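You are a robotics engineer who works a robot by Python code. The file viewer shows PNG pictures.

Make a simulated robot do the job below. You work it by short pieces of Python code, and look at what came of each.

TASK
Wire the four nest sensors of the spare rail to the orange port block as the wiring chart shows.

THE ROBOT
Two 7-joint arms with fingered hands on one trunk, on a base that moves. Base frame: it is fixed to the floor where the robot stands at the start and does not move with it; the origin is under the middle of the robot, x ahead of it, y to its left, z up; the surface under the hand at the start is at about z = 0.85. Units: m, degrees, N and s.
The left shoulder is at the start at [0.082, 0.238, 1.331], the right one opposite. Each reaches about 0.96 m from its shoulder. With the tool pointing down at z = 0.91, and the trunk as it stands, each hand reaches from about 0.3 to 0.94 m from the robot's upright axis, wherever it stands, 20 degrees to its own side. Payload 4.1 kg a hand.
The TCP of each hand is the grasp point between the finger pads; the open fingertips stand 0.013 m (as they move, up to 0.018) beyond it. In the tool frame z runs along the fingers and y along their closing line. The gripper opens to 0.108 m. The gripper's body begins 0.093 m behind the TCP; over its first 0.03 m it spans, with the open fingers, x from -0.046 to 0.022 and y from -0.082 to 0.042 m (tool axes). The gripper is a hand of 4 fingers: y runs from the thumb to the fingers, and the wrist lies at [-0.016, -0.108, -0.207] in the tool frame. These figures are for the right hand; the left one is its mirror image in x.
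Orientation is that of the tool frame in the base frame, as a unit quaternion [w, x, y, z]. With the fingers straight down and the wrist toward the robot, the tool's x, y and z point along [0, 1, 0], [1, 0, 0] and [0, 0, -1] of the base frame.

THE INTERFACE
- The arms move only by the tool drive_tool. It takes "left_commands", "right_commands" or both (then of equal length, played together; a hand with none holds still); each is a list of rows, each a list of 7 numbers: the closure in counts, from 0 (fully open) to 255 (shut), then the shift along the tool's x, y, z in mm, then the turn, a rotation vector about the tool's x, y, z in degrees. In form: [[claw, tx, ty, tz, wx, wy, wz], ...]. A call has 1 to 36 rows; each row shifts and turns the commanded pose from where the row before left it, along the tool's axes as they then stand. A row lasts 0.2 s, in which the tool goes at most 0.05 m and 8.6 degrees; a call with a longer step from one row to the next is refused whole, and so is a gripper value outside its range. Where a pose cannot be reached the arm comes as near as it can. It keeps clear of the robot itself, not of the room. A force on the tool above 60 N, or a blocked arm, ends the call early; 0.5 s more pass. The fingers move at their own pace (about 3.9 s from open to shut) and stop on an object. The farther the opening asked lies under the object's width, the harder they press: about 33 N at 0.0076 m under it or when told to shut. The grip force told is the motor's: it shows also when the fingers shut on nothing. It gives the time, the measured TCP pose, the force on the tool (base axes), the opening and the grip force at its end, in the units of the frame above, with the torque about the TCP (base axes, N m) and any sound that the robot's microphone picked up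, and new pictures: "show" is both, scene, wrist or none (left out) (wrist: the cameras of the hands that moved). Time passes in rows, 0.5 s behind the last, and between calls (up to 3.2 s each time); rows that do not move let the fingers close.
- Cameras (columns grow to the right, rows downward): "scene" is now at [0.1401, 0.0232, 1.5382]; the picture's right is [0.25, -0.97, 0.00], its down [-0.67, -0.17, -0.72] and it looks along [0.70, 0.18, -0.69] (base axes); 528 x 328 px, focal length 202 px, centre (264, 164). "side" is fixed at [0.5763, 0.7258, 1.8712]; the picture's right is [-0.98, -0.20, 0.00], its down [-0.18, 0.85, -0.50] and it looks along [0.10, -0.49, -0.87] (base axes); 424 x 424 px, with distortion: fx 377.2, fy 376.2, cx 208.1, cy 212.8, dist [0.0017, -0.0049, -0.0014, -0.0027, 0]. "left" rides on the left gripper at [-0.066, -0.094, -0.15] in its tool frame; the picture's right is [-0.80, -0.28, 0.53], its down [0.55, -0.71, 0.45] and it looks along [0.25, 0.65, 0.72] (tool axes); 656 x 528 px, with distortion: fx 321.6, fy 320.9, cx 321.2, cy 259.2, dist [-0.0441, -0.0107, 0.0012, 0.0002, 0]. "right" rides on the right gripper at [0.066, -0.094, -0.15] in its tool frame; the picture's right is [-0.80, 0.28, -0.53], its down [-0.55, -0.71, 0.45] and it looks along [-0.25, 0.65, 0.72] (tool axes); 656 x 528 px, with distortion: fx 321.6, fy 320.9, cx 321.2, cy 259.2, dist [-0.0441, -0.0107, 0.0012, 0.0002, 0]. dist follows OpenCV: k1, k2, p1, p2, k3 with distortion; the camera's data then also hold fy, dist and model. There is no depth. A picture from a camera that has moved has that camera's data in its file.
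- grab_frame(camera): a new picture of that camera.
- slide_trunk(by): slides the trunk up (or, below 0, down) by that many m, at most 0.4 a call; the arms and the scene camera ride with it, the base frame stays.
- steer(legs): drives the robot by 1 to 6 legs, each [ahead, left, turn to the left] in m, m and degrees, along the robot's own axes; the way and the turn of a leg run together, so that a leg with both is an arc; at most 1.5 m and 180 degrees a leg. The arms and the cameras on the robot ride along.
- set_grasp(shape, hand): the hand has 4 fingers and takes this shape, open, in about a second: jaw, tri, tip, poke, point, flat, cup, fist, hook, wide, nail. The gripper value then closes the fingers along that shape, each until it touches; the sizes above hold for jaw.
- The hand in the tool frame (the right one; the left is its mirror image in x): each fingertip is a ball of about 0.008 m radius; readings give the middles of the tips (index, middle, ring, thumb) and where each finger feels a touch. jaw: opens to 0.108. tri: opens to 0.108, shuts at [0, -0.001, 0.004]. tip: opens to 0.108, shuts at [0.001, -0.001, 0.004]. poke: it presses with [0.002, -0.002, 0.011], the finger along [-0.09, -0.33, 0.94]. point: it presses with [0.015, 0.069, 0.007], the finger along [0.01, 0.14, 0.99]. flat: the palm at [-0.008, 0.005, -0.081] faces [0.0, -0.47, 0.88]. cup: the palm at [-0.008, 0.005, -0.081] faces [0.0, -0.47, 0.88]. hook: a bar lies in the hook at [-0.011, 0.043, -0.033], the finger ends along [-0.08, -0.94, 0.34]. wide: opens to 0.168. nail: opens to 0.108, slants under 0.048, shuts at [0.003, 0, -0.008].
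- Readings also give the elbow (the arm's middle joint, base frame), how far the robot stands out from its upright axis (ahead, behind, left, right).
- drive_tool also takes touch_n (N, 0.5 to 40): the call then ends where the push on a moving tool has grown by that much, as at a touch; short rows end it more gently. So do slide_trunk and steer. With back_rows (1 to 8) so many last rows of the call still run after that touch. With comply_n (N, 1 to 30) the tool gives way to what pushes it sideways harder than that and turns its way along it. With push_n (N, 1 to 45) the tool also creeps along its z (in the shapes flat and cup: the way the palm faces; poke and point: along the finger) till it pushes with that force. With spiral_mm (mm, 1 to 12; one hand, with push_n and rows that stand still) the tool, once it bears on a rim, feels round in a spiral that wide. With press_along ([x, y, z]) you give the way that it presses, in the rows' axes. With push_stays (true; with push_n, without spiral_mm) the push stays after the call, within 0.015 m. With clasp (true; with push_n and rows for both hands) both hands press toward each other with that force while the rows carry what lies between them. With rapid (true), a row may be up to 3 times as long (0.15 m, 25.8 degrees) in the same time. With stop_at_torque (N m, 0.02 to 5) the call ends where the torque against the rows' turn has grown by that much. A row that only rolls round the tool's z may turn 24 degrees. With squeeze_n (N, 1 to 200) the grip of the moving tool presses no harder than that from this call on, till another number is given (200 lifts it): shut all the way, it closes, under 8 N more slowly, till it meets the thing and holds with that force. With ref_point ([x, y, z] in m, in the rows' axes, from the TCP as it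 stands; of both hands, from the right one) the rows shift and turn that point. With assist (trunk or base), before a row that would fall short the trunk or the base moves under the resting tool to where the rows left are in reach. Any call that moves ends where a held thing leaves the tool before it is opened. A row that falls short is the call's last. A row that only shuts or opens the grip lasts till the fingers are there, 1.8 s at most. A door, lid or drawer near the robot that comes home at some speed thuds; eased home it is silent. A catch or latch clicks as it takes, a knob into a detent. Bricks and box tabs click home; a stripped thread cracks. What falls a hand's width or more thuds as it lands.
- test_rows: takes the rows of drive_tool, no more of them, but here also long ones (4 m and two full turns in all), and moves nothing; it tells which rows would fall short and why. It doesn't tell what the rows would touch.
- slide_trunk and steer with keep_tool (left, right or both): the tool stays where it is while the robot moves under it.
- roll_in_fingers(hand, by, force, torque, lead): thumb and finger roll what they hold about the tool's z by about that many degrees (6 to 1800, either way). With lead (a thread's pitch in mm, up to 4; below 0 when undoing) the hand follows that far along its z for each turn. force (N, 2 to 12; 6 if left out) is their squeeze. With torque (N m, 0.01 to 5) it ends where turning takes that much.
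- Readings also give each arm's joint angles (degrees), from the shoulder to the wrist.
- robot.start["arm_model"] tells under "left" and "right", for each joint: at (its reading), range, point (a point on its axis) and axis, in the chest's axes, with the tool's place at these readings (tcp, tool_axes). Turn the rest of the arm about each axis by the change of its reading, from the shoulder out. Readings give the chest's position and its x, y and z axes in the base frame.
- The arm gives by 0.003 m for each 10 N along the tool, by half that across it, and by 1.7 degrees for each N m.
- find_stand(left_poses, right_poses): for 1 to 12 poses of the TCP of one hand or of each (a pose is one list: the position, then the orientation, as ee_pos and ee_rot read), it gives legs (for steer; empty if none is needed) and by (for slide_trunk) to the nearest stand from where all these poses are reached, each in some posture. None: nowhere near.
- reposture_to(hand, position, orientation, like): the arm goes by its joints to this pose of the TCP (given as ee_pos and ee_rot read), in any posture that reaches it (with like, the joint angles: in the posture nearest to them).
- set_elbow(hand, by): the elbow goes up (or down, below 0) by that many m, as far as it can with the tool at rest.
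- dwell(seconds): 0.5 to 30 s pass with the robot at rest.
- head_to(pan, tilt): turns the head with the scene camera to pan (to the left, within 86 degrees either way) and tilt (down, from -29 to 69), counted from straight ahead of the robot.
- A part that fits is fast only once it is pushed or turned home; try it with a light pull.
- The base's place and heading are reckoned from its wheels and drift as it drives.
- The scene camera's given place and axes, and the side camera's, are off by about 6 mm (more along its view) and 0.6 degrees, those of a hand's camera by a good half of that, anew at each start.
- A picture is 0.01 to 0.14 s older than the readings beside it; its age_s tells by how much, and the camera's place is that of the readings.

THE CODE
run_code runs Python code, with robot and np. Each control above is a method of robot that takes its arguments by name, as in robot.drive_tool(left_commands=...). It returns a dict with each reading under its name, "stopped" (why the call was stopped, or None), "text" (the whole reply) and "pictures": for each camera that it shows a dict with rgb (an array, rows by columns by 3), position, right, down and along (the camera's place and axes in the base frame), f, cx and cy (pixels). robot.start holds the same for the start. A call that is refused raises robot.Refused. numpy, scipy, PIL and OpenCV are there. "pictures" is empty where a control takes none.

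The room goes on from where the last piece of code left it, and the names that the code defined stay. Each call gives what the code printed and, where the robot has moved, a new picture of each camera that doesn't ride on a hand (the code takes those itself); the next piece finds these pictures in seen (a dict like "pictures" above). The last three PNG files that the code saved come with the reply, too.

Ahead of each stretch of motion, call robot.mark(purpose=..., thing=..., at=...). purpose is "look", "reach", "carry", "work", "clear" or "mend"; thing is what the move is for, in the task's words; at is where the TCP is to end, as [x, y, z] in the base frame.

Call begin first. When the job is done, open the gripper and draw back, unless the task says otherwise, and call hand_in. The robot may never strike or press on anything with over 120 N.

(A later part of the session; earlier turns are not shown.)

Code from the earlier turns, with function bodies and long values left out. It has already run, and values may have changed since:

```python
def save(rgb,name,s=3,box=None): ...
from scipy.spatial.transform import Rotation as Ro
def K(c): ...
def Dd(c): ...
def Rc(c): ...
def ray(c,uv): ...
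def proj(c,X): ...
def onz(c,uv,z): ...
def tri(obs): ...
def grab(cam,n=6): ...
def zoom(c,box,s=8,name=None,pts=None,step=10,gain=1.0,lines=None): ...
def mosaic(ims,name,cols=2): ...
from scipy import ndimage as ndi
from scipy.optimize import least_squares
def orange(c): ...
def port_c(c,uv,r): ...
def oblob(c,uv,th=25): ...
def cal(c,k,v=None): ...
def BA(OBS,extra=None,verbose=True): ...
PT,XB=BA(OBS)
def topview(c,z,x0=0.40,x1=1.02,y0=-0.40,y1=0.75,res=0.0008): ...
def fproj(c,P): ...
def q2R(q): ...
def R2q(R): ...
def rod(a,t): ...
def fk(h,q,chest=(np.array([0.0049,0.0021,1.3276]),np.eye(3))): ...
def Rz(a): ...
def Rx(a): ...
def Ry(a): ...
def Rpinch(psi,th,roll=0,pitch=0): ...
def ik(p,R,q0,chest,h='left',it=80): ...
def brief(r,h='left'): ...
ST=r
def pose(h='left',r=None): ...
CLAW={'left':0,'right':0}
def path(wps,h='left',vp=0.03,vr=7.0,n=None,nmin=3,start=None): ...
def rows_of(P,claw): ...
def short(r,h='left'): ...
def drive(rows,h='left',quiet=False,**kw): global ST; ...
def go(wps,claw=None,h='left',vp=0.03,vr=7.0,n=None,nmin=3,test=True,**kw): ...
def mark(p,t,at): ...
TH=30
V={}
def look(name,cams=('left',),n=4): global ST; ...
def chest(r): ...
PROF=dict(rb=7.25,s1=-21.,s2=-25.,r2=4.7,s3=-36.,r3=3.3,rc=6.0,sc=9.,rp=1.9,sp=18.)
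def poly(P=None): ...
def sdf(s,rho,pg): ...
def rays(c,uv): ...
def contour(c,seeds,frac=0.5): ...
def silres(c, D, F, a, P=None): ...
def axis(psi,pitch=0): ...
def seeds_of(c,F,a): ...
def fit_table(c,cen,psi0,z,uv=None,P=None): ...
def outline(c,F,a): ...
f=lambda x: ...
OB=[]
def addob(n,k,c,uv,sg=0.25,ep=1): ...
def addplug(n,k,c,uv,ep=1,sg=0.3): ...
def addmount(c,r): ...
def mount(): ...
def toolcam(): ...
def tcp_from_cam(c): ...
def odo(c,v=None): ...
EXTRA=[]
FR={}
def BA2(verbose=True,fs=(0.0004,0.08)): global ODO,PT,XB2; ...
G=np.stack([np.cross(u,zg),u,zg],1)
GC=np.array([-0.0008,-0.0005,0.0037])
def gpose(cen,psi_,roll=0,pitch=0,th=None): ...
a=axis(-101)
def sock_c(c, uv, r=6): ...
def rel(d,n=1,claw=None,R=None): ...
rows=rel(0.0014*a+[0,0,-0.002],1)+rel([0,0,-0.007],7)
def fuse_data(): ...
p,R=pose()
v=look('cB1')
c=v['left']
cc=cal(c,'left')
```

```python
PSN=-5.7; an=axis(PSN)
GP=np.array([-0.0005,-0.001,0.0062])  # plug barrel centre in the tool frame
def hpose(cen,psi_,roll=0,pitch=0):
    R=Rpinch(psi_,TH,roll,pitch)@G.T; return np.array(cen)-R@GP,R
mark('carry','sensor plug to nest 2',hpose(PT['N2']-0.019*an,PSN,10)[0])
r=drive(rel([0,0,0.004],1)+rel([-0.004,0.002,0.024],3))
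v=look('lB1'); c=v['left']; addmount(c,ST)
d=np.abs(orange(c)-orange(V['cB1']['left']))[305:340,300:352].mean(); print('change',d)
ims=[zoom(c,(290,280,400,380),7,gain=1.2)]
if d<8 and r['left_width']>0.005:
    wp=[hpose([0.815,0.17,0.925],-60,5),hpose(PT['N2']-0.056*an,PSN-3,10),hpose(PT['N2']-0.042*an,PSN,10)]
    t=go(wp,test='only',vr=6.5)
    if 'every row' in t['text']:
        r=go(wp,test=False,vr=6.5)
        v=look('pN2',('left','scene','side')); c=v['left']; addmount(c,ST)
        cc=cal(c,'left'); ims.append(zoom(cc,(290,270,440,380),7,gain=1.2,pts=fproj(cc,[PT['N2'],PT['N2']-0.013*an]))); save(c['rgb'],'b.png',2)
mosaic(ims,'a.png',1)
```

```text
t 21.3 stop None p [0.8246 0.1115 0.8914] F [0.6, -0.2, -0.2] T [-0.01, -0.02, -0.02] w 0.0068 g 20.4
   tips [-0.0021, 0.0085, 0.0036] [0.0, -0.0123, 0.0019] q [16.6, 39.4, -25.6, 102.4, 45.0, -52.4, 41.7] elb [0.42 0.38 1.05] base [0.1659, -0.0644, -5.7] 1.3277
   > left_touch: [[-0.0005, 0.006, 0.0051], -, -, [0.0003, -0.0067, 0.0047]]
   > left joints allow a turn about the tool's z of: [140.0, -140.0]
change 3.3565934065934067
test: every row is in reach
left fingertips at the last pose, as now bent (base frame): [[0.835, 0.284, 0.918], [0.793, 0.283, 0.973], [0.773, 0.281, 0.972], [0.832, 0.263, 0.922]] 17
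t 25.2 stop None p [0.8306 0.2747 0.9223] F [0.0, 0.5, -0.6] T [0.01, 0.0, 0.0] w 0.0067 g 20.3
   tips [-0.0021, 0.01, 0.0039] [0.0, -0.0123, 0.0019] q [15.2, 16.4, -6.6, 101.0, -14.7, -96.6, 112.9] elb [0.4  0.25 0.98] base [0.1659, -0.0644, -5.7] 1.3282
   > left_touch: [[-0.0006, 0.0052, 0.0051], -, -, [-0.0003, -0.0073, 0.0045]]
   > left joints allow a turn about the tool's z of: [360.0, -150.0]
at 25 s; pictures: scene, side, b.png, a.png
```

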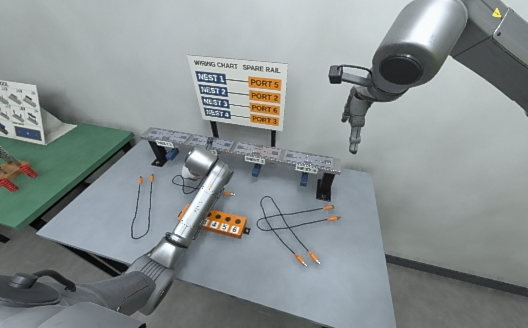

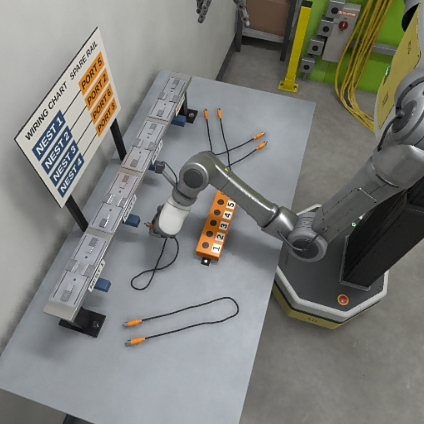

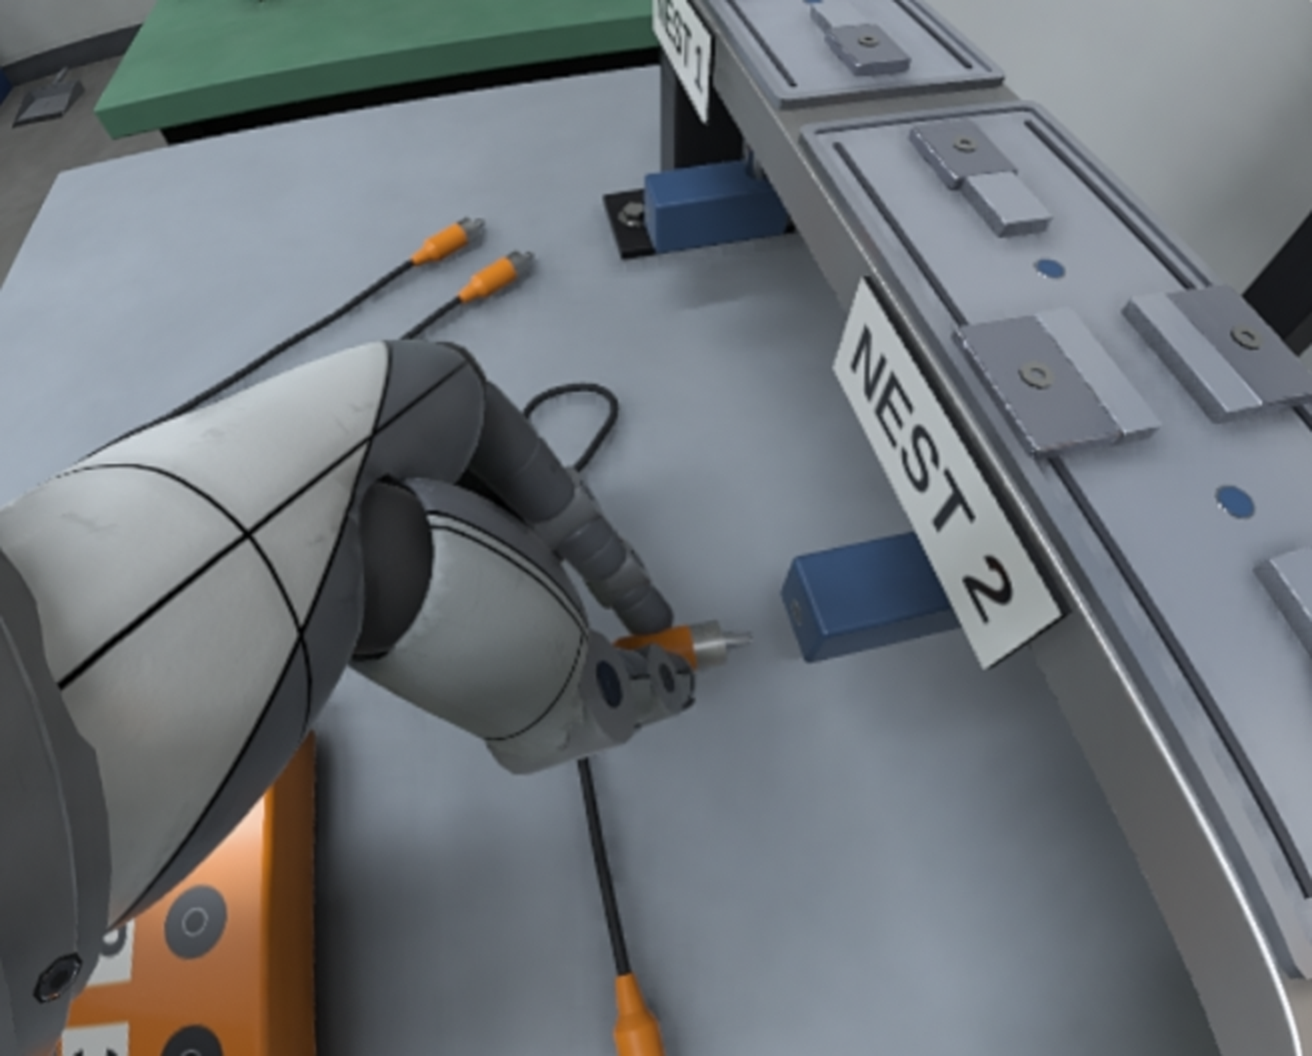

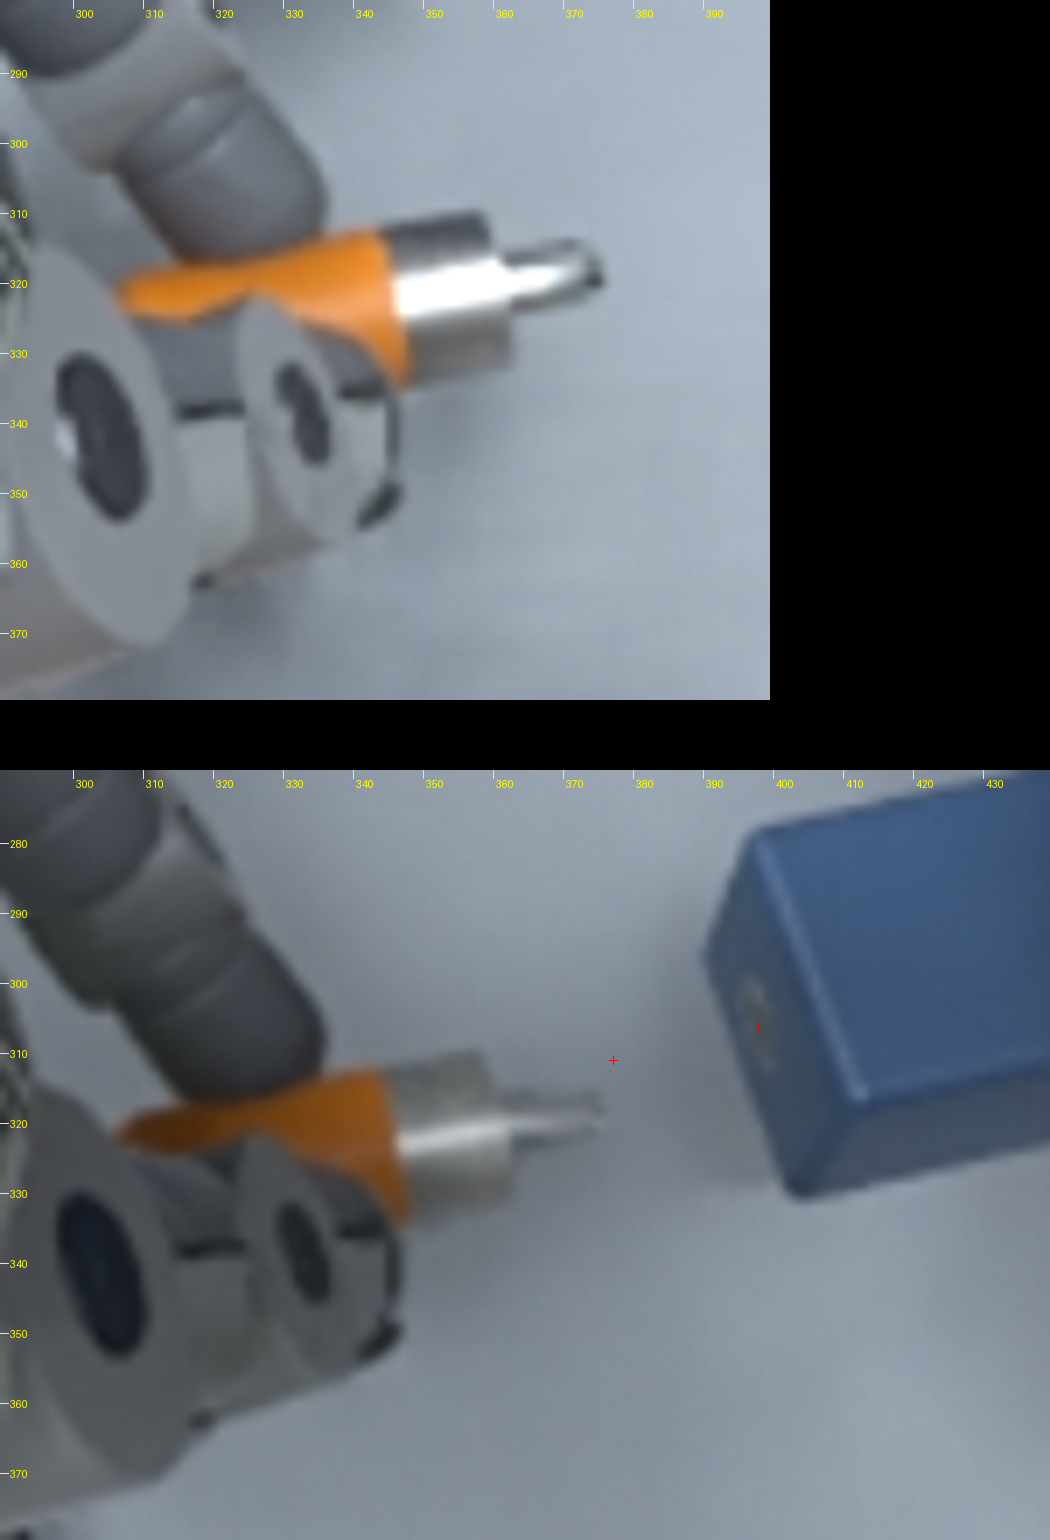

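```python
def edgepts(c,F,a):
    P=PROF; n=np.cross(a,F-c['position']); n/=np.linalg.norm(n); m=np.cross(a,n); E=[]
    for sg in (1,-1):
        for s in np.linspace(1.5,P['sc']-1.2,7): E.append((a*s+sg*n*P['rc'],sg*n,0))
        for s in np.linspace(P['sc']+2,P['sp']-2.5,5): E.append((a*s+sg*n*P['rp'],sg*n,1))
    up=1 if fproj(c,F+n*.005)[0,1]<fproj(c,F)[0,1] else -1
    for s in np.linspace(-4.5,-1.2,4): E.append((a*s+up*n*P['rb'],up*n,2))
    for t in np.linspace(0.6,np.pi-0.6,11): E.append((P['rb']*(n*np.cos(t)+m*np.sin(t)),a,3))
    for t in (0.6,0.8,1.0,np.pi-1,np.pi-.8,np.pi-.6): E.append((a*P['sc']+P['rc']*(n*np.cos(t)+m*np.sin(t)),a,4))
    E.append((a*P['sp'],a,5))
    X=np.array([F+e[0]/1000 for e in E]); uv=fproj(c,X); N=fproj(c,X+np.array([e[1] for e in E])*1e-4)-uv
    return uv,N/np.linalg.norm(N,axis=1)[:,None],np.array([e[2] for e in E])
def search(img,uv,N,w,kind=None):
    ts=np.arange(-w-0.5,w+0.51,0.25); out=[];ws=[]
    for i,(p,n) in enumerate(zip(uv,N)):
        q=p+ts[:,None]*n; pr=np.stack([ndi.map_coordinates(img[...,k],[q[:,1],q[:,0]],order=1) for k in range(3)],1)
        if kind is not None and kind[i] in (2,3): pr=(pr[:,:1]-pr[:,2:])
        g=ndi.gaussian_filter1d(np.linalg.norm(pr[4:]-pr[:-4],axis=1),1.5,mode='nearest'); tt=ts[2:-2]; j=np.argmax(g*np.exp(-0.5*(tt/(1.2*w))**2)); j0,j1=max(j-3,0),min(j+4,len(g))
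        ww=np.maximum(g[j0:j1]-0.6*g[j],0)+1e-9; out.append(p+n*(tt[j0:j1]@ww)/ww.sum()); ws.append(min(1,g[j]/20))
    return np.array(out),np.array(ws)
A0T=(Rpinch(0,TH)@G.T).T  # plug frame axes in the tool frame (columns: along, left, up)
def inhand_par(x):
    a=A0T@axis(x[3],x[4]); cen=GP+A0T@x[:3]/1000; return cen+0.0105*a,a
def fit_hand(img,x0=None,verbose=True,prior=(3,3,0.7,6,1.5),xp=None):
    tc=cal(toolcam(),'left'); tc['rgb']=img; img=np.asarray(img,float)
    xp=np.zeros(5) if xp is None else np.array(xp,float); best=None
    starts=[np.array(x0,float)] if x0 is not None else [np.array([s,l,0,y,0.]) for s in(-2,0,2) for l in (-.7,.7) for y in(-4,0,4)]
    for x in starts:
        for w in (3,2,1.5,1.5):
            uv,N,kd=edgepts(tc,*inhand_par(x)); q,ws=search(img,uv,N,w,kd); ws=ws*np.array([1,.5,.7,1,.7,.5])[kd]
            f=lambda x:np.r_[((edgepts(tc,*inhand_par(x))[0]-q)*N).sum(1)*ws/0.5,(x-xp)/prior]
            s=least_squares(f,x,loss='soft_l1',diff_step=None); x=s.x
        e=((q-edgepts(tc,*inhand_par(x))[0])*N).sum(1); sc=(ws*np.exp(-e**2/0.5)).sum()
        if best is None or sc>best[0]: best=(sc,x,e,kd,q)
    sc,x,e,kd,q=best
    if verbose: print('in hand (along,left,up mm; yaw,pitch deg)',np.round(x,2),'score',round(sc,1),'res by kind',[round(np.median(e[kd==k]),2) for k in range(6)])
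    return x,zoom(tc,(300,290,410,355),8,gain=1.3,lines=outline(tc,*inhand_par(x)))
ims=[]
for k in ['tB1','cB1','lB1','pN2']:
    x,im=fit_hand(V[k]['left']['rgb']); ims.append(im); V[k]['x']=x
mosaic(ims,'a.png',2)
v=V['pN2']; c=v['left']; p,R=tcp_from_cam(c); F,a=inhand_par(V['lB1']['x']); Fw,aw=p+R@F,R@a
print('tip',Fw+0.018*aw,'axis',aw,np.degrees(np.arctan2(aw[1],aw[0])),'socket',PT['N2'])
cs=cal(odo(v['side']),'side')
mosaic([zoom(cs,(125,200,185,255),12,gain=1.3,lines=outline(cs,Fw,aw),pts=fproj(cs,PT['N2'])),zoom(cs,(125,200,185,255),12,gain=1.3),zoom(c,(380,270,440,340),10,gain=2),zoom(c,(305,75,365,145),10,gain=2,pts=fproj(cal(c,'left'),PT['N1']))],'b.png')
for k,t,Rt,p,pc,Rcam in fuse_data(): print(k,(p-t)*1000,(pc-t)*1000)
```

```text
in hand (along,left,up mm; yaw,pitch deg) [-0.45  1.58  0.17  0.56 -1.68] score 23.5 res by kind [np.float64(0.12), np.float64(-0.47), np.float64(-0.64), np.float64(-0.15), np.float64(0.75), np.float64(0.53)]
in hand (along,left,up mm; yaw,pitch deg) [-0.37 -1.38  0.16 -0.29 -2.02] score 24.3 res by kind [np.float64(0.49), np.float64(-0.34), np.float64(-0.56), np.float64(-0.08), np.float64(0.61), np.float64(0.29)]
in hand (along,left,up mm; yaw,pitch deg) [-0.26 -1.25  0.15 -0.63 -1.93] score 26.5 res by kind [np.float64(0.08), np.float64(-0.17), np.float64(-0.58), np.float64(-0.1), np.float64(0.52), np.float64(0.15)]
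in hand (along,left,up mm; yaw,pitch deg) [-0.35 -1.33  0.26 -0.69 -1.61] score 22.6 res by kind [np.float64(0.4), np.float64(-0.18), np.float64(-0.5), np.float64(-0.09), np.float64(0.58), np.float64(0.33)]
tip [0.8612 0.2694 0.9179] axis [ 0.9947 -0.0986  0.0309] -5.658670982142212 socket [0.8764 0.27   0.919 ]
hB1 [ 4.4907  0.0376 -2.3531] [ 4.7589  1.2274 -3.3797]
gB1 [ 3.9986  0.122  -3.2716] [ 3.8746 -0.5103 -3.3734]
tB1 [ 3.6332  0.2123 -4.3356] [ 3.3188 -0.2892 -3.1071]
cB1 [ 3.9039  0.7315 -4.6597] [ 3.6609  0.2672 -3.553 ]
lB1 [ 3.9399  1.4903 -2.5732] [ 4.5053  0.5796 -2.9248]
pN2 [ 5.6126 -0.5552 -3.8062] [ 4.8737  0.1778 -4.6064]
at 25 s; pictures: a.png, b.png
```

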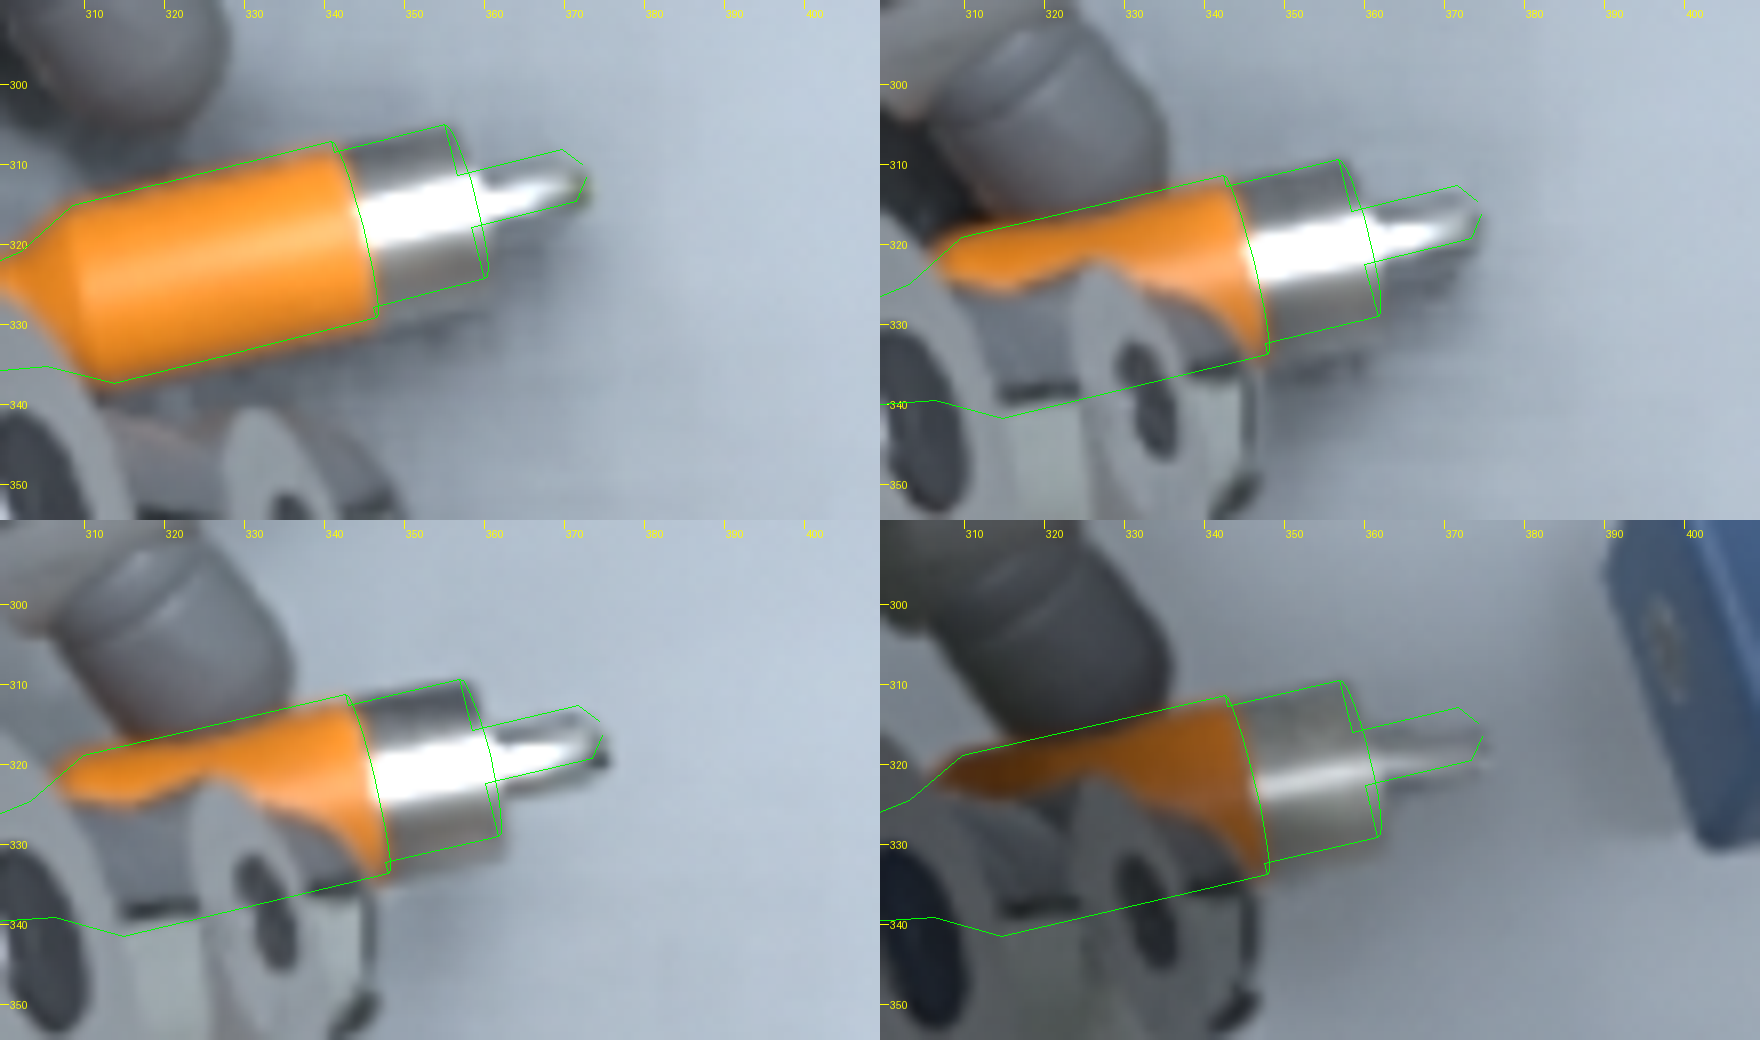

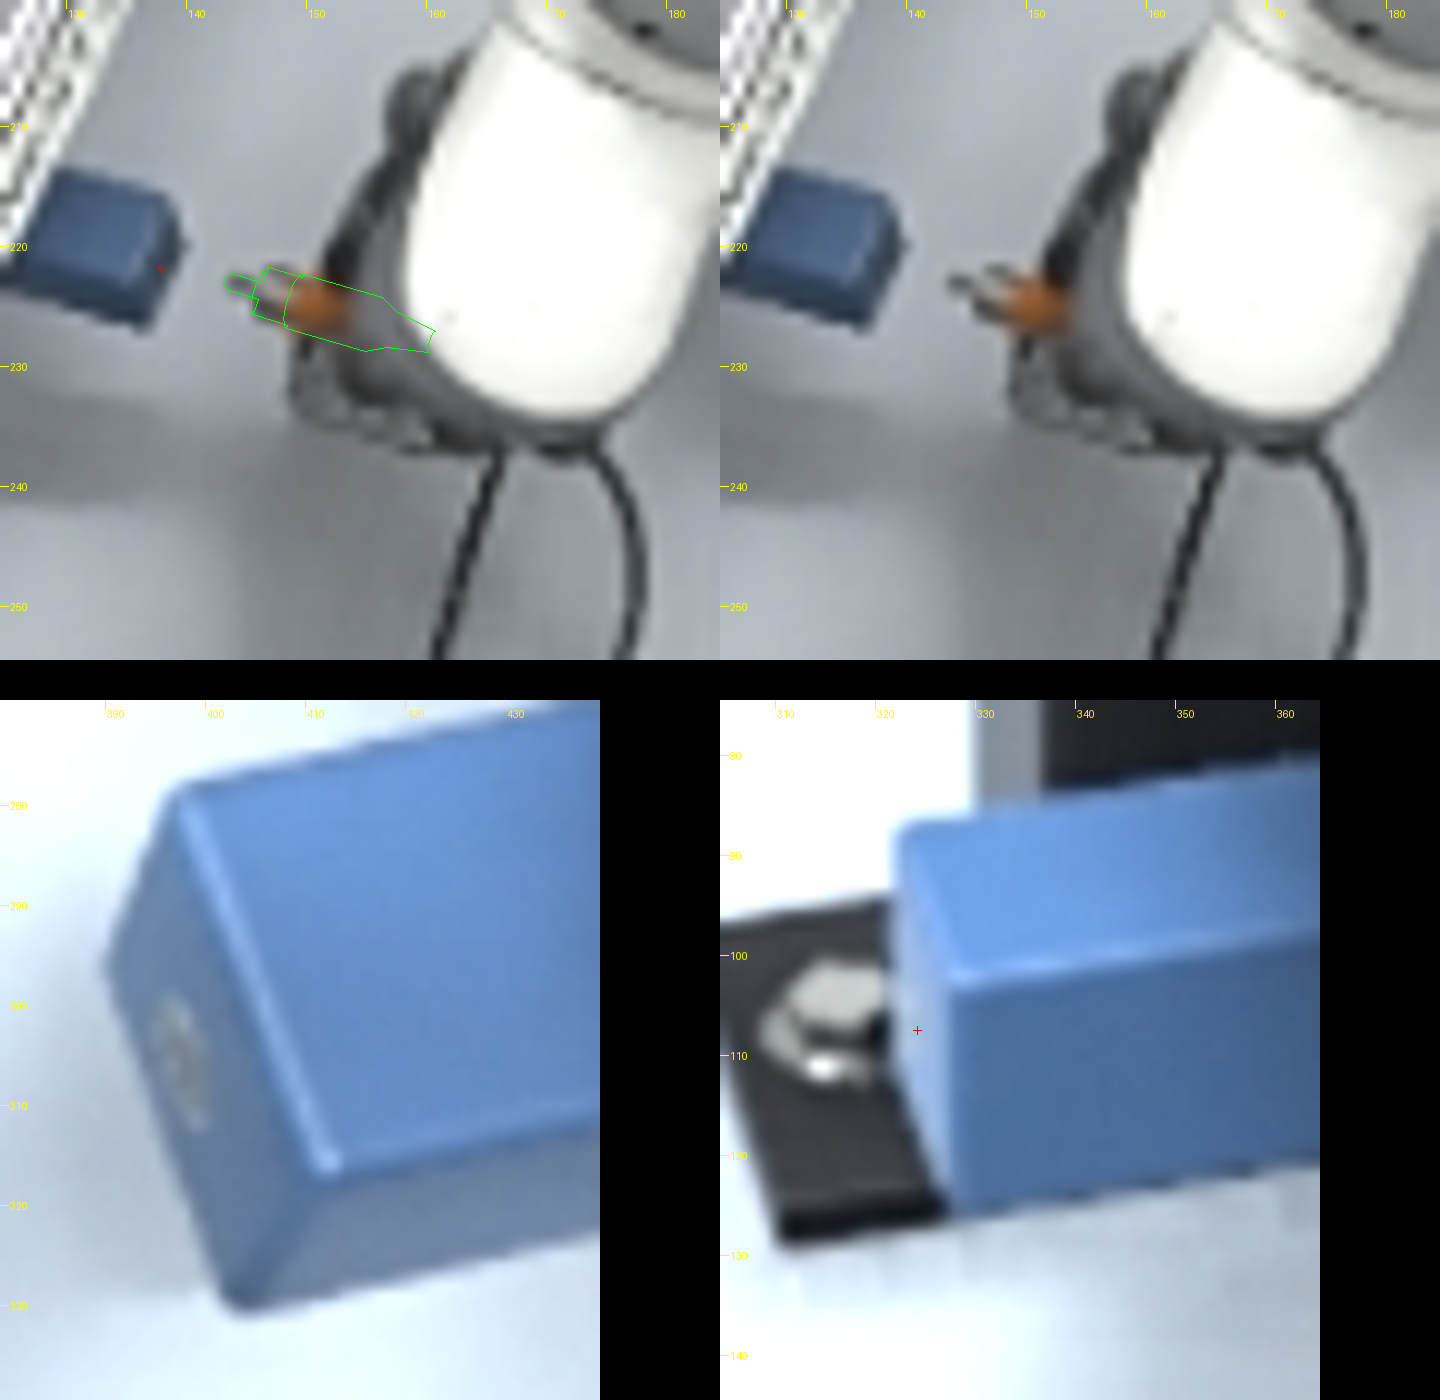

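```python
PROF.update(rc=6.55,rp=2.5,sc=8.9,rb=6.75,sp=18.4)
ims=[]
for k in ['tB1','cB1','lB1','pN2']:
    x,im=fit_hand(V[k]['left']['rgb'],prior=(3,3,0.3,6,0.5)); ims.append(im); V[k]['x']=x
mosaic(ims,'a.png',2)
c=V['pN2']['left']; cc=cal(c,'left')
addob('N2','left',c,(397.6,305.6),0.3); addob('N1','left',c,(324.6,106.6),0.5)
addob('P5','left',c,port_c(c,(97.5,460),24)); print(OB[-1]['uv'],proj(cc,PT['P5']))
for n,uv in [('A1',(224,120)),('A2',(247,138))]: addplug(n,'left',c,uv)
BA2(fs=(0.0009,0.06))
cf=FR[id(c)]
def plug_world(cf,x):
    tc=cal(toolcam(),'left'); Rw=Rc(cf).T@Rc(tc); F,a=inhand_par(x)
    return cf['position']+Rw@(F-tc['position']),Rw@a
Fw,aw=plug_world(cf,V['lB1']['x']); PSN=np.degrees(XB2[32]); an=axis(PSN)
print('tip',Fw+0.0184*aw,'axis',aw,np.degrees(np.arctan2(aw[1],aw[0])),'socket',PT['N2'],PSN,'err',Rz(PSN).T@(Fw+0.0184*aw-PT['N2'])*1000)
```

```text
in hand (along,left,up mm; yaw,pitch deg) [-0.61  1.39  0.07 -0.96 -0.04] score 24.3 res by kind [np.float64(0.44), np.float64(-1.22), np.float64(-0.04), np.float64(-0.0), np.float64(0.13), np.float64(0.1)]
in hand (along,left,up mm; yaw,pitch deg) [-0.59 -1.91  0.04  0.58 -0.13] score 24.4 res by kind [np.float64(0.29), np.float64(-1.35), np.float64(0.02), np.float64(-0.01), np.float64(0.23), np.float64(0.24)]
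in hand (along,left,up mm; yaw,pitch deg) [-0.47 -1.64  0.1  -1.52 -0.14] score 29.8 res by kind [np.float64(0.4), np.float64(0.37), np.float64(-0.0), np.float64(-0.01), np.float64(-0.02), np.float64(0.27)]
in hand (along,left,up mm; yaw,pitch deg) [-0.53 -1.74  0.01  0.19 -0.08] score 25.7 res by kind [np.float64(0.22), np.float64(-0.97), np.float64(-0.01), np.float64(0.02), np.float64(0.25), np.float64(0.43)]
[ 95.604  459.3513] [[124.4835 641.4718]]
A1 left [0.8008 0.576  0.8586] 30.8 -0.24 0.26
A2 left [0.8225 0.5325 0.8586] 27.6 -0.34 0.34
left [ 1.4768  1.2451 -2.3641] [-0.2969 -0.0467  0.2331] sd [0.5 0.6 1.3]
right [-0.9902  1.6522  2.5638] [-0.1271  0.356  -0.0548] sd [1.5 1.4 1.7]
scene [-0.4655  5.1916 -1.3836] [-0.4409 -0.0483 -0.2006] sd [2.1 2.9 2.3]
side [-1.8665  2.9141  1.6717] [-0.1441  0.0262  0.2767] sd [3.2 3.  2.9]
ports [ 0.6777  0.2849  0.8816 -0.103   0.038 ] [0.0009 0.0008 0.0013 0.0025 0.0001] 
nests [ 0.8973  0.4696  0.9194 -0.1026  0.2007] [0.0011 0.0012 0.0012 0.0023 0.0006] 
plug z 0.859922704160843 0.001271346580715428 odo [-0.0016  0.0037  0.0047] cost 1937.297766047951 190 tips [ 0.6303 -1.4143  0.2205  0.1885  0.9234 -0.0797 -0.4498  0.4762]
  frame 0 [-0.66 -0.24  0.2 ] [ 0.03 -0.02  0.02]
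  frame 4 [ 1.16 -0.17  0.6 ] [0.03 0.05 0.01]
  big 4 A2 left [2.7934 0.1406]
  big 4 N2 left [ 0.897  -3.5145]
  frame 6 [ 0.7  -0.4   0.61] [0.01 0.01 0.02]
  frame 9 [-1.11 -0.33  0.16] [-0.   -0.02  0.03]
  frame 10 [-1.42  0.36  1.51] [-0.02 -0.05 -0.  ]
  frame 11 [ 0.96  1.22 -5.08] [-0.06 -0.03 -0.05]
  big 11 N2 left [-10.3578 -13.9985]
  big 11 N1 left [-0.457   3.4964]
  big 11 P5 left [  3.0354 895.6704]
tip [0.8611 0.2645 0.9207] axis [ 0.993  -0.1181  0.0026] -6.780010314180181 socket [0.8767 0.27   0.9194] -5.8795737404388975 err [-14.9761  -7.0372   1.3234]
at 25 s; pictures: a.png
```

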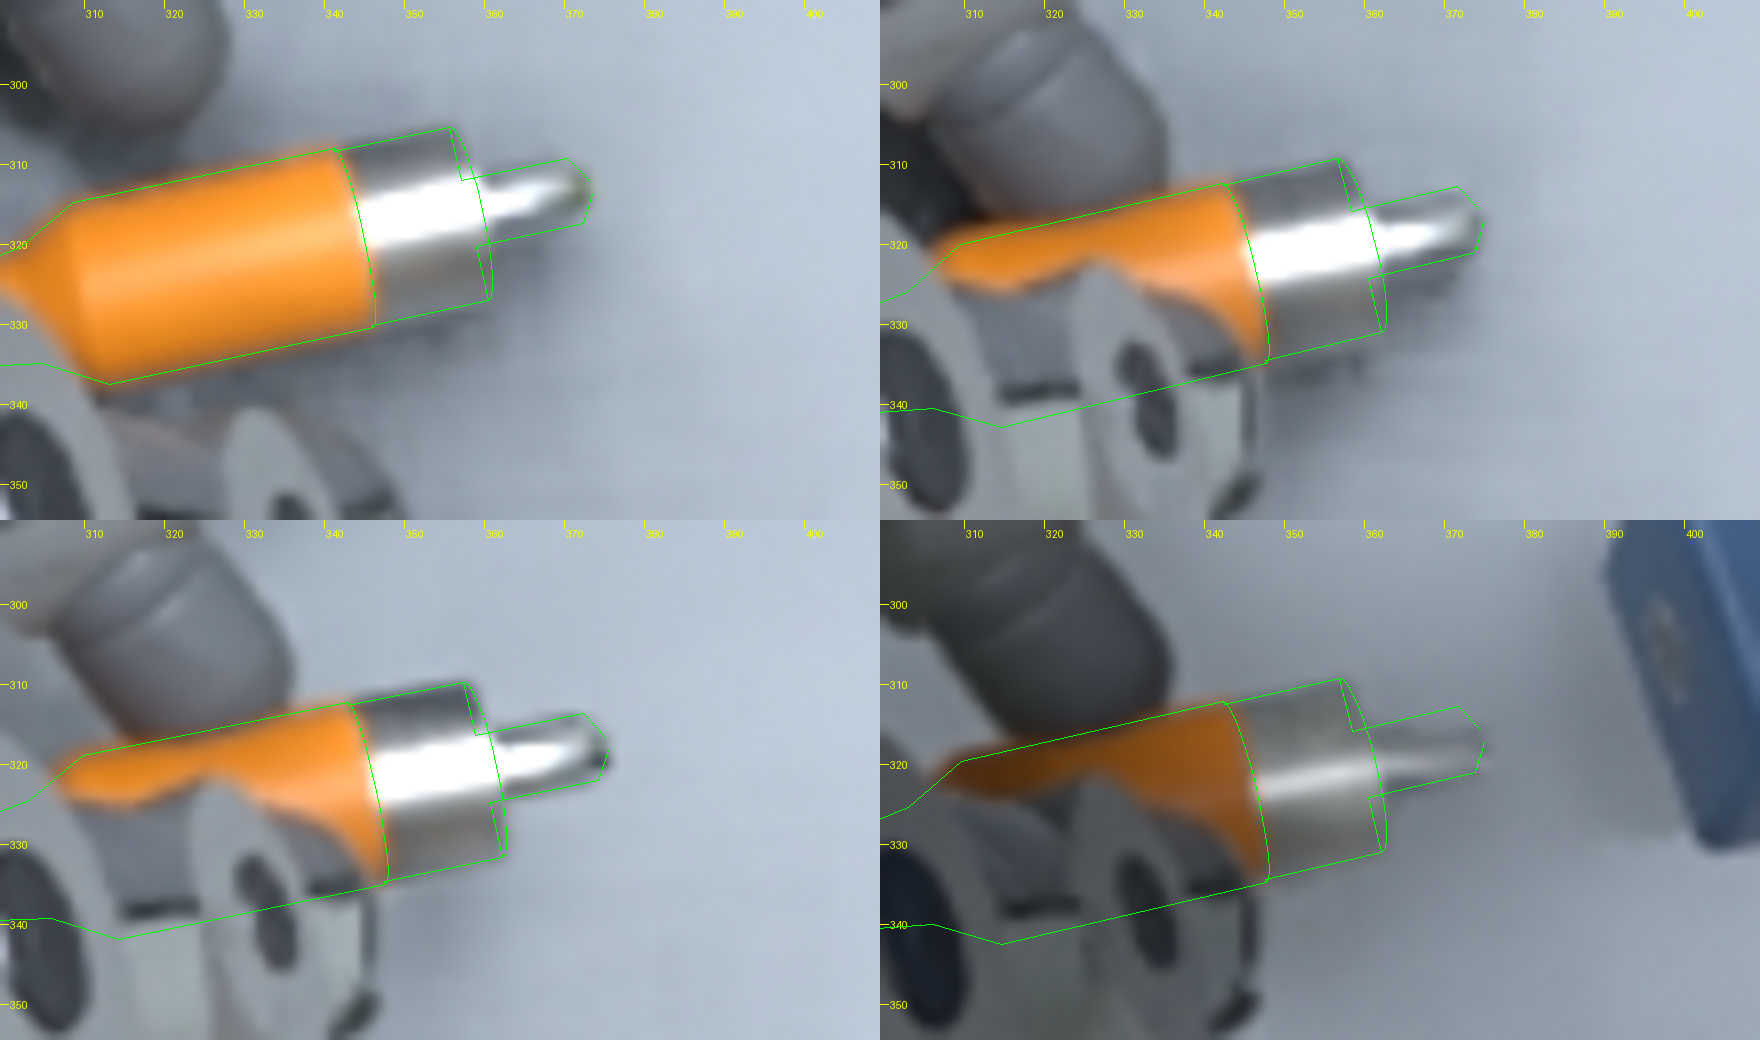

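```python
def circle_c(c,cf,X,nrm,rad,w=3):
    # centre of a round feature of known plane, by its edge; returns its picture place and radius
    img=np.asarray(c['rgb'],float); nrm=np.array(nrm,float); e1=np.cross(nrm,[0.3,0.9,0.1]); e1/=np.linalg.norm(e1); e2=np.cross(nrm,e1)
    T=np.linspace(0,2*np.pi,40,endpoint=False); U=np.cos(T)[:,None]*e1+np.sin(T)[:,None]*e2
    g=lambda x:fproj(cf,X+(x[0]*e1+x[1]*e2+x[2]*U)/1000); x=np.array([0,0,rad],float)
    for ww in (w+2,w,2):
        uv=g(x); Tn=np.roll(uv,-1,0)-np.roll(uv,1,0); N=np.c_[Tn[:,1],-Tn[:,0]]; N/=np.linalg.norm(N,axis=1)[:,None]
        q,ws=search(img,uv,N,ww); ws=ws*((uv>2).all(1)&(uv[:,0]<img.shape[1]-3)&(uv[:,1]<img.shape[0]-3))
        s=least_squares(lambda x:np.r_[((g(x)-q)*N).sum(1)*ws/0.3,(x[2]-rad)/0.15],x,loss='cauchy'); x=s.x
    return fproj(cf,X+(x[0]*e1+x[1]*e2)/1000)[0],x,np.median(np.abs(s.fun))*0.3
OB[:]=[o for o in OB if not(o['n']=='P5' and o['c'] is c)]
BA2(False,fs=(0.0009,0.06))
uv,x,e=circle_c(c,FR[id(c)],PT['P3'],[0,0,1],10); print(uv,x,e); addob('P3','left',c,uv,0.3)
BA2(fs=(0.0009,0.06)); cf=FR[id(c)]
x,im=fit_hand(V['lB1']['left']['rgb'],prior=(3,3,0.3,6,0.5)); V['lB1']['x']=x
Fw,aw=plug_world(cf,V['lB1']['x']); PSN=np.degrees(XB2[32]); an=axis(PSN)
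print('tip',Fw+0.0184*aw,'axis',aw,np.degrees(np.arctan2(aw[1],aw[0])),'socket',PT['N2'],PSN,'err',Rz(PSN).T@(Fw+0.0184*aw-PT['N2'])*1000)
print('plug at table by in-hand model',plug_world(FR[id(V['tB1']['left'])],x),PT['B1'],PT['B2'])
```

```text
[ 94.892 531.415] [-0.9151 -0.2322  9.9682] 0.0
left [ 1.4919  1.0123 -0.855 ] [-0.3183 -0.0651  0.1685] sd [0.5 0.5 1. ]
right [-0.311   2.0398  3.3598] [-0.0523  0.3112 -0.0927] sd [1.5 1.4 1.5]
scene [ 0.1904  5.6699 -1.7436] [-0.4103 -0.0667 -0.2557] sd [2.  2.9 2.1]
side [-2.281   3.779   0.6635] [-0.1195 -0.0069  0.2378] sd [3.2 3.  2.7]
ports [ 0.6774  0.2845  0.8804 -0.0972  0.0382] [0.0007 0.0007 0.001  0.0023 0.0001] 
nests [ 0.8965  0.4708  0.9183 -0.0989  0.2013] [0.0009 0.001  0.0009 0.0022 0.0005] 
plug z 0.8576337699474836 0.0009713913739191408 odo [-0.0024  0.0032  0.0058] cost 52.620847394250504 190 tips [ 0.6339 -1.0324  0.2387  0.2752  0.8263  0.0647 -0.4528  0.9054]
  frame 0 [-0.57 -0.19 -0.54] [ 0.02 -0.02  0.01]
  frame 4 [ 1.3  -0.27 -0.37] [-0.    0.09 -0.02]
  frame 6 [ 0.67 -0.06  0.43] [0.02 0.04 0.03]
  frame 9 [-0.94 -0.05 -0.13] [-0.01 -0.04  0.02]
  frame 10 [-1.23  0.7   1.24] [-0.02 -0.07 -0.04]
  frame 11 [-0.16 -0.15 -0.61] [-0.02 -0.02  0.02]
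in hand (along,left,up mm; yaw,pitch deg) [-0.54 -1.93  0.1  -1.51 -0.13] score 29.8 res by kind [np.float64(0.39), np.float64(0.36), np.float64(-0.02), np.float64(0.03), np.float64(-0.06), np.float64(0.24)]
tip [0.861  0.268  0.9177] axis [ 0.9929 -0.119   0.0022] -6.835125054727066 socket [0.8766 0.2705 0.9183] -5.669232846843114 err [-15.2925  -4.0094  -0.6401]
plug at table by in-hand model (array([0.8234, 0.0955, 0.8581]), array([-0.2165, -0.9763,  0.002 ])) [0.8287 0.1054 0.8581] [0.782  0.1146 0.8575]
at 25 s; pictures: none, as the robot has not moved
```

```python
OB[:]=[o for o in OB if not(o['n']=='P3' and o['c'] is c)]
uv,x,e=circle_c(c,FR[id(c)],PT['P2'],[0,0,1],10); print(uv,x,e); addob('P2','left',c,uv,0.3)
BA2(fs=(0.0009,0.06)); cf=FR[id(c)]
XH,im=fit_hand(V['lB1']['left']['rgb'],prior=(3,3,0.3,6,0.5))
Fw,aw=plug_world(cf,XH); PSN=np.degrees(XB2[32]); an=axis(PSN)
err=Rz(PSN).T@(Fw+0.0184*aw-PT['N2'])*1000; print(err,aw)
def align(cf,x,S_,ax,gap):
    # target TCP pose that puts the pin's tip gap in front of S_, along ax
    Fw,aw=plug_world(cf,x); tip=Fw+0.0184*aw; p,R=pose()
    dR=Ro.from_rotvec(np.cross(aw,ax)).as_matrix(); F,a=inhand_par(x); tt=F+0.0184*a
    R2=dR@R; return p+R@tt+(S_-gap*ax-tip)-R2@tt,R2
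if abs(err[1]+4)<1.5 and abs(err[2])<2.5:
    r=go([align(cf,XH,PT['N2'],an,0.003)],vp=0.006,test=False)
    v=look('qN2',('left','side'),6); c=v['left']; addmount(c,ST); cc=cal(c,'left')
    zoom(cc,(320,275,420,350),12,'a.png',gain=1.6,pts=fproj(cc,[PT['N2'],PT['N2']-0.003*an,PT['N2']-0.0125*an,PT['N2']-0.0214*an]))
    Fw,aw=plug_world(cc,XH); print(Rz(PSN).T@(Fw+0.0184*aw-PT['N2'])*1000,aw)
    cs=cal(odo(v['side']),'side')
    zoom(cs,(125,208,165,238),22,'b.png',gain=1.3,pts=fproj(cs,[PT['N2'],PT['N2']-0.0125*an,PT['N2']-0.03*an]))
```

```text
[ 97.1966 460.3311] [-0.0542  0.0158 10.2183] 0.057899161513761774
left [ 1.447   1.0327 -1.2113] [-0.2776 -0.0348  0.2494] sd [0.5 0.5 1. ]
right [-0.3684  2.1685  3.0518] [-0.0705  0.3252 -0.0656] sd [1.5 1.4 1.5]
scene [ 0.0888  5.6585 -1.8398] [-0.4085 -0.0579 -0.2279] sd [2.  2.9 2.1]
side [-2.2784  3.644   0.6613] [-0.1133  0.0063  0.261 ] sd [3.2 3.  2.7]
ports [ 0.6779  0.2846  0.8808 -0.1014  0.0382] [0.0007 0.0007 0.001  0.0024 0.0001] 
nests [ 0.897   0.4703  0.9188 -0.1013  0.2012] [0.001  0.001  0.001  0.0022 0.0005] 
plug z 0.8577591034594888 0.00103647495161446 odo [-0.0021  0.0034  0.0049] cost 61.289263752034174 190 tips [ 0.5941 -0.9051  0.1482  0.4725  0.7752  0.2657 -0.4837  1.0223]
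  frame 0 [-0.75 -0.33 -0.46] [ 0.01 -0.03  0.  ]
  frame 4 [ 1.42 -0.38 -0.18] [ 0.02  0.07 -0.  ]
  frame 6 [ 0.85 -0.12  0.24] [0.02 0.03 0.02]
  frame 9 [-0.87 -0.07 -0.31] [-0.01 -0.02  0.03]
  frame 10 [-1.18  0.65  1.06] [-0.02 -0.04 -0.02]
  frame 11 [ 0.04 -0.08 -0.51] [-0.01 -0.01  0.01]
in hand (along,left,up mm; yaw,pitch deg) [-0.49 -1.87  0.1  -1.66 -0.14] score 29.6 res by kind [np.float64(0.4), np.float64(0.37), np.float64(-0.01), np.float64(0.03), np.float64(-0.05), np.float64(0.27)]
[-15.1323  -3.8051  -1.2592] [ 0.9926 -0.1215  0.0029]
t 26.7 stop None p [0.8442 0.2763 0.9236] F [0.1, -0.1, -0.3] T [0.04, -0.02, 0.01] w 0.0065 g 20.0
   tips [-0.0021, 0.01, 0.0039] [0.0, -0.0123, 0.0019] q [17.2, 16.3, -6.3, 98.4, -14.7, -96.3, 113.3] elb [0.42 0.25 0.98] base [0.1659, -0.0644, -5.7] 1.3282
   > left_touch: [[-0.0014, 0.0054, 0.0046], -, -, [-0.0002, -0.0068, 0.0049]]
   > left joints allow a turn about the tool's z of: [360.0, -140.0]
[-1.8143 -1.8087  1.5807] [ 0.9939 -0.1105  0.0041]
at 27 s; pictures: scene, side, a.png, b.png
```

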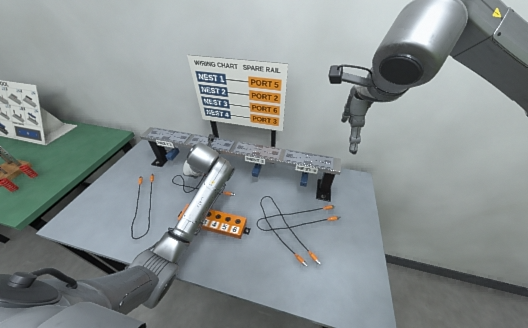

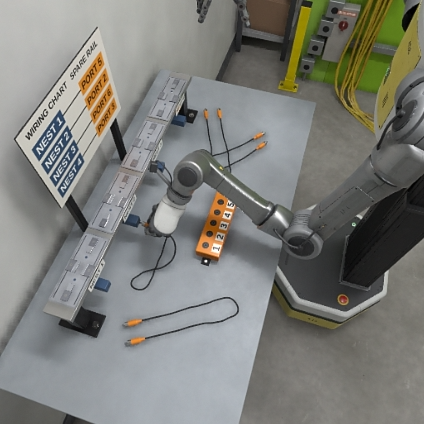

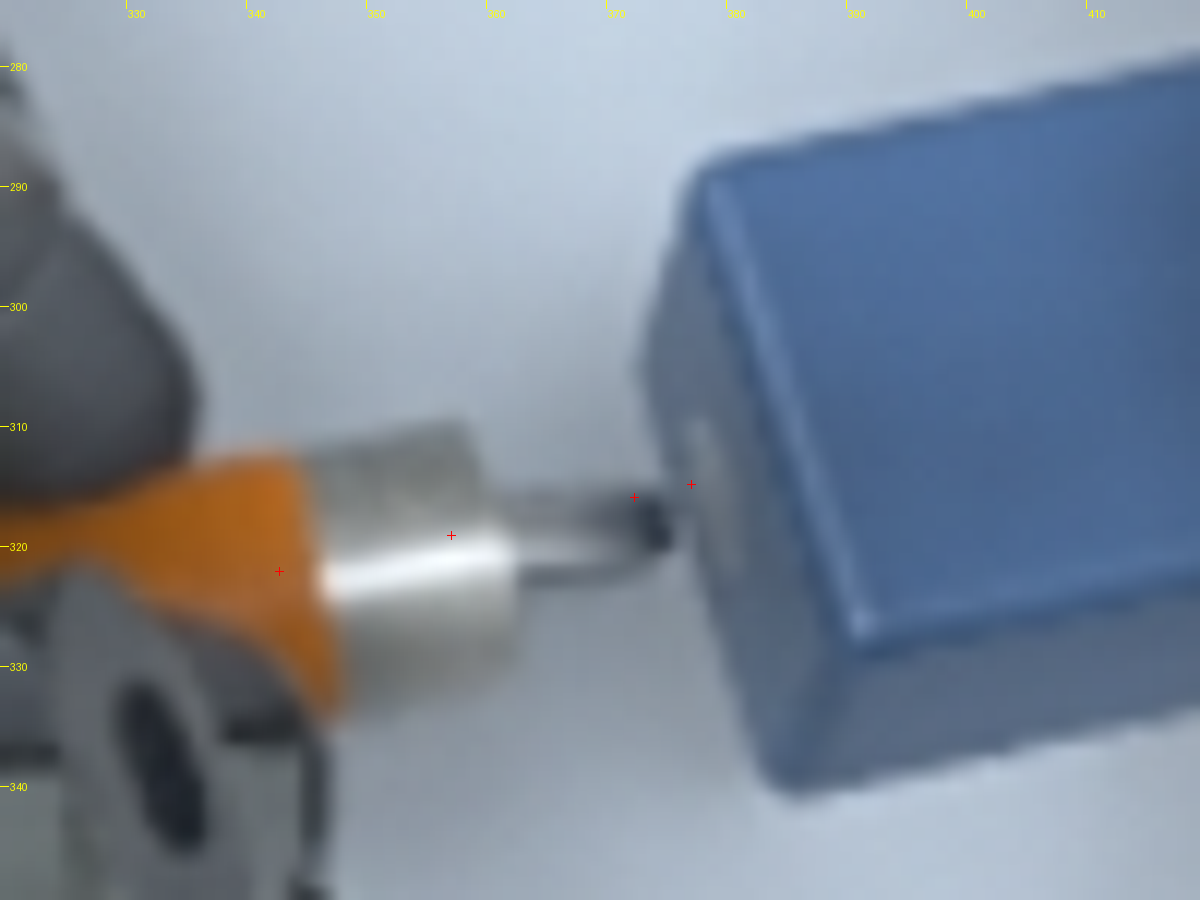

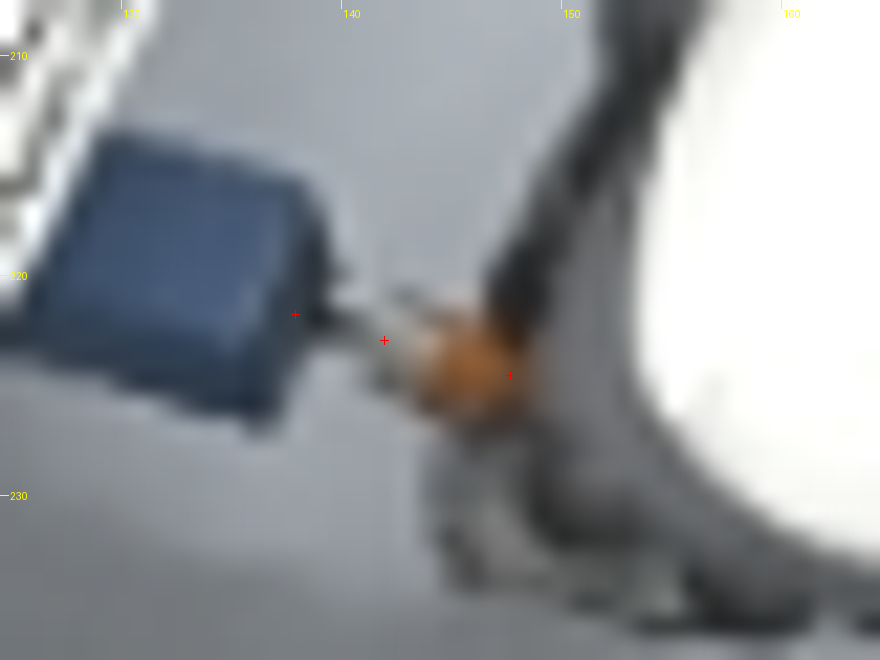

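```python
mark('work','sensor plug into nest 2',pose()[0]+0.0125*an)
left_=Rz(PSN)@np.array([0,1.,0])
rows=rel(0.0006*left_+0.001*an+[0,0,-0.0004],1)+rel(0.012*an,12)
r=drive(rows,touch_n=6)
v=look('iN2',('left','side'),4); c=v['left']; addmount(c,ST); cc=cal(c,'left')
zoom(cc,(310,275,410,350),12,'a.png',gain=1.6)
```

```text
t 28.4 stop stopped in row 6 (left hand): the force on the tool changed by as much as was asked; the commanded pose now lies on the row's line, as far along as the tool got p [0.8446 0.277  0.9249] F [-1.7, -0.1, 0.3] T [0.0, 0.0, -0.02] w 0.0064 g 19.9
   tips [-0.0021, 0.01, 0.0039] [0.0, -0.0123, 0.0019] q [17.5, 16.4, -6.2, 97.7, -14.6, -95.9, 113.2] elb [0.42 0.25 0.99] base [0.1659, -0.0644, -5.7] 1.3269
   > left_touch: [[-0.0017, 0.0043, 0.0048], -, -, [-0.0001, -0.0072, 0.0049]]
   > left joints allow a turn about the tool's z of: [360.0, -140.0]
   > stopped in row 6 (left hand): the force on the tool changed by as much as was asked; the commanded pose now lies on the row's line, as far along as the tool got
at 29 s; pictures: scene, side, a.png
```

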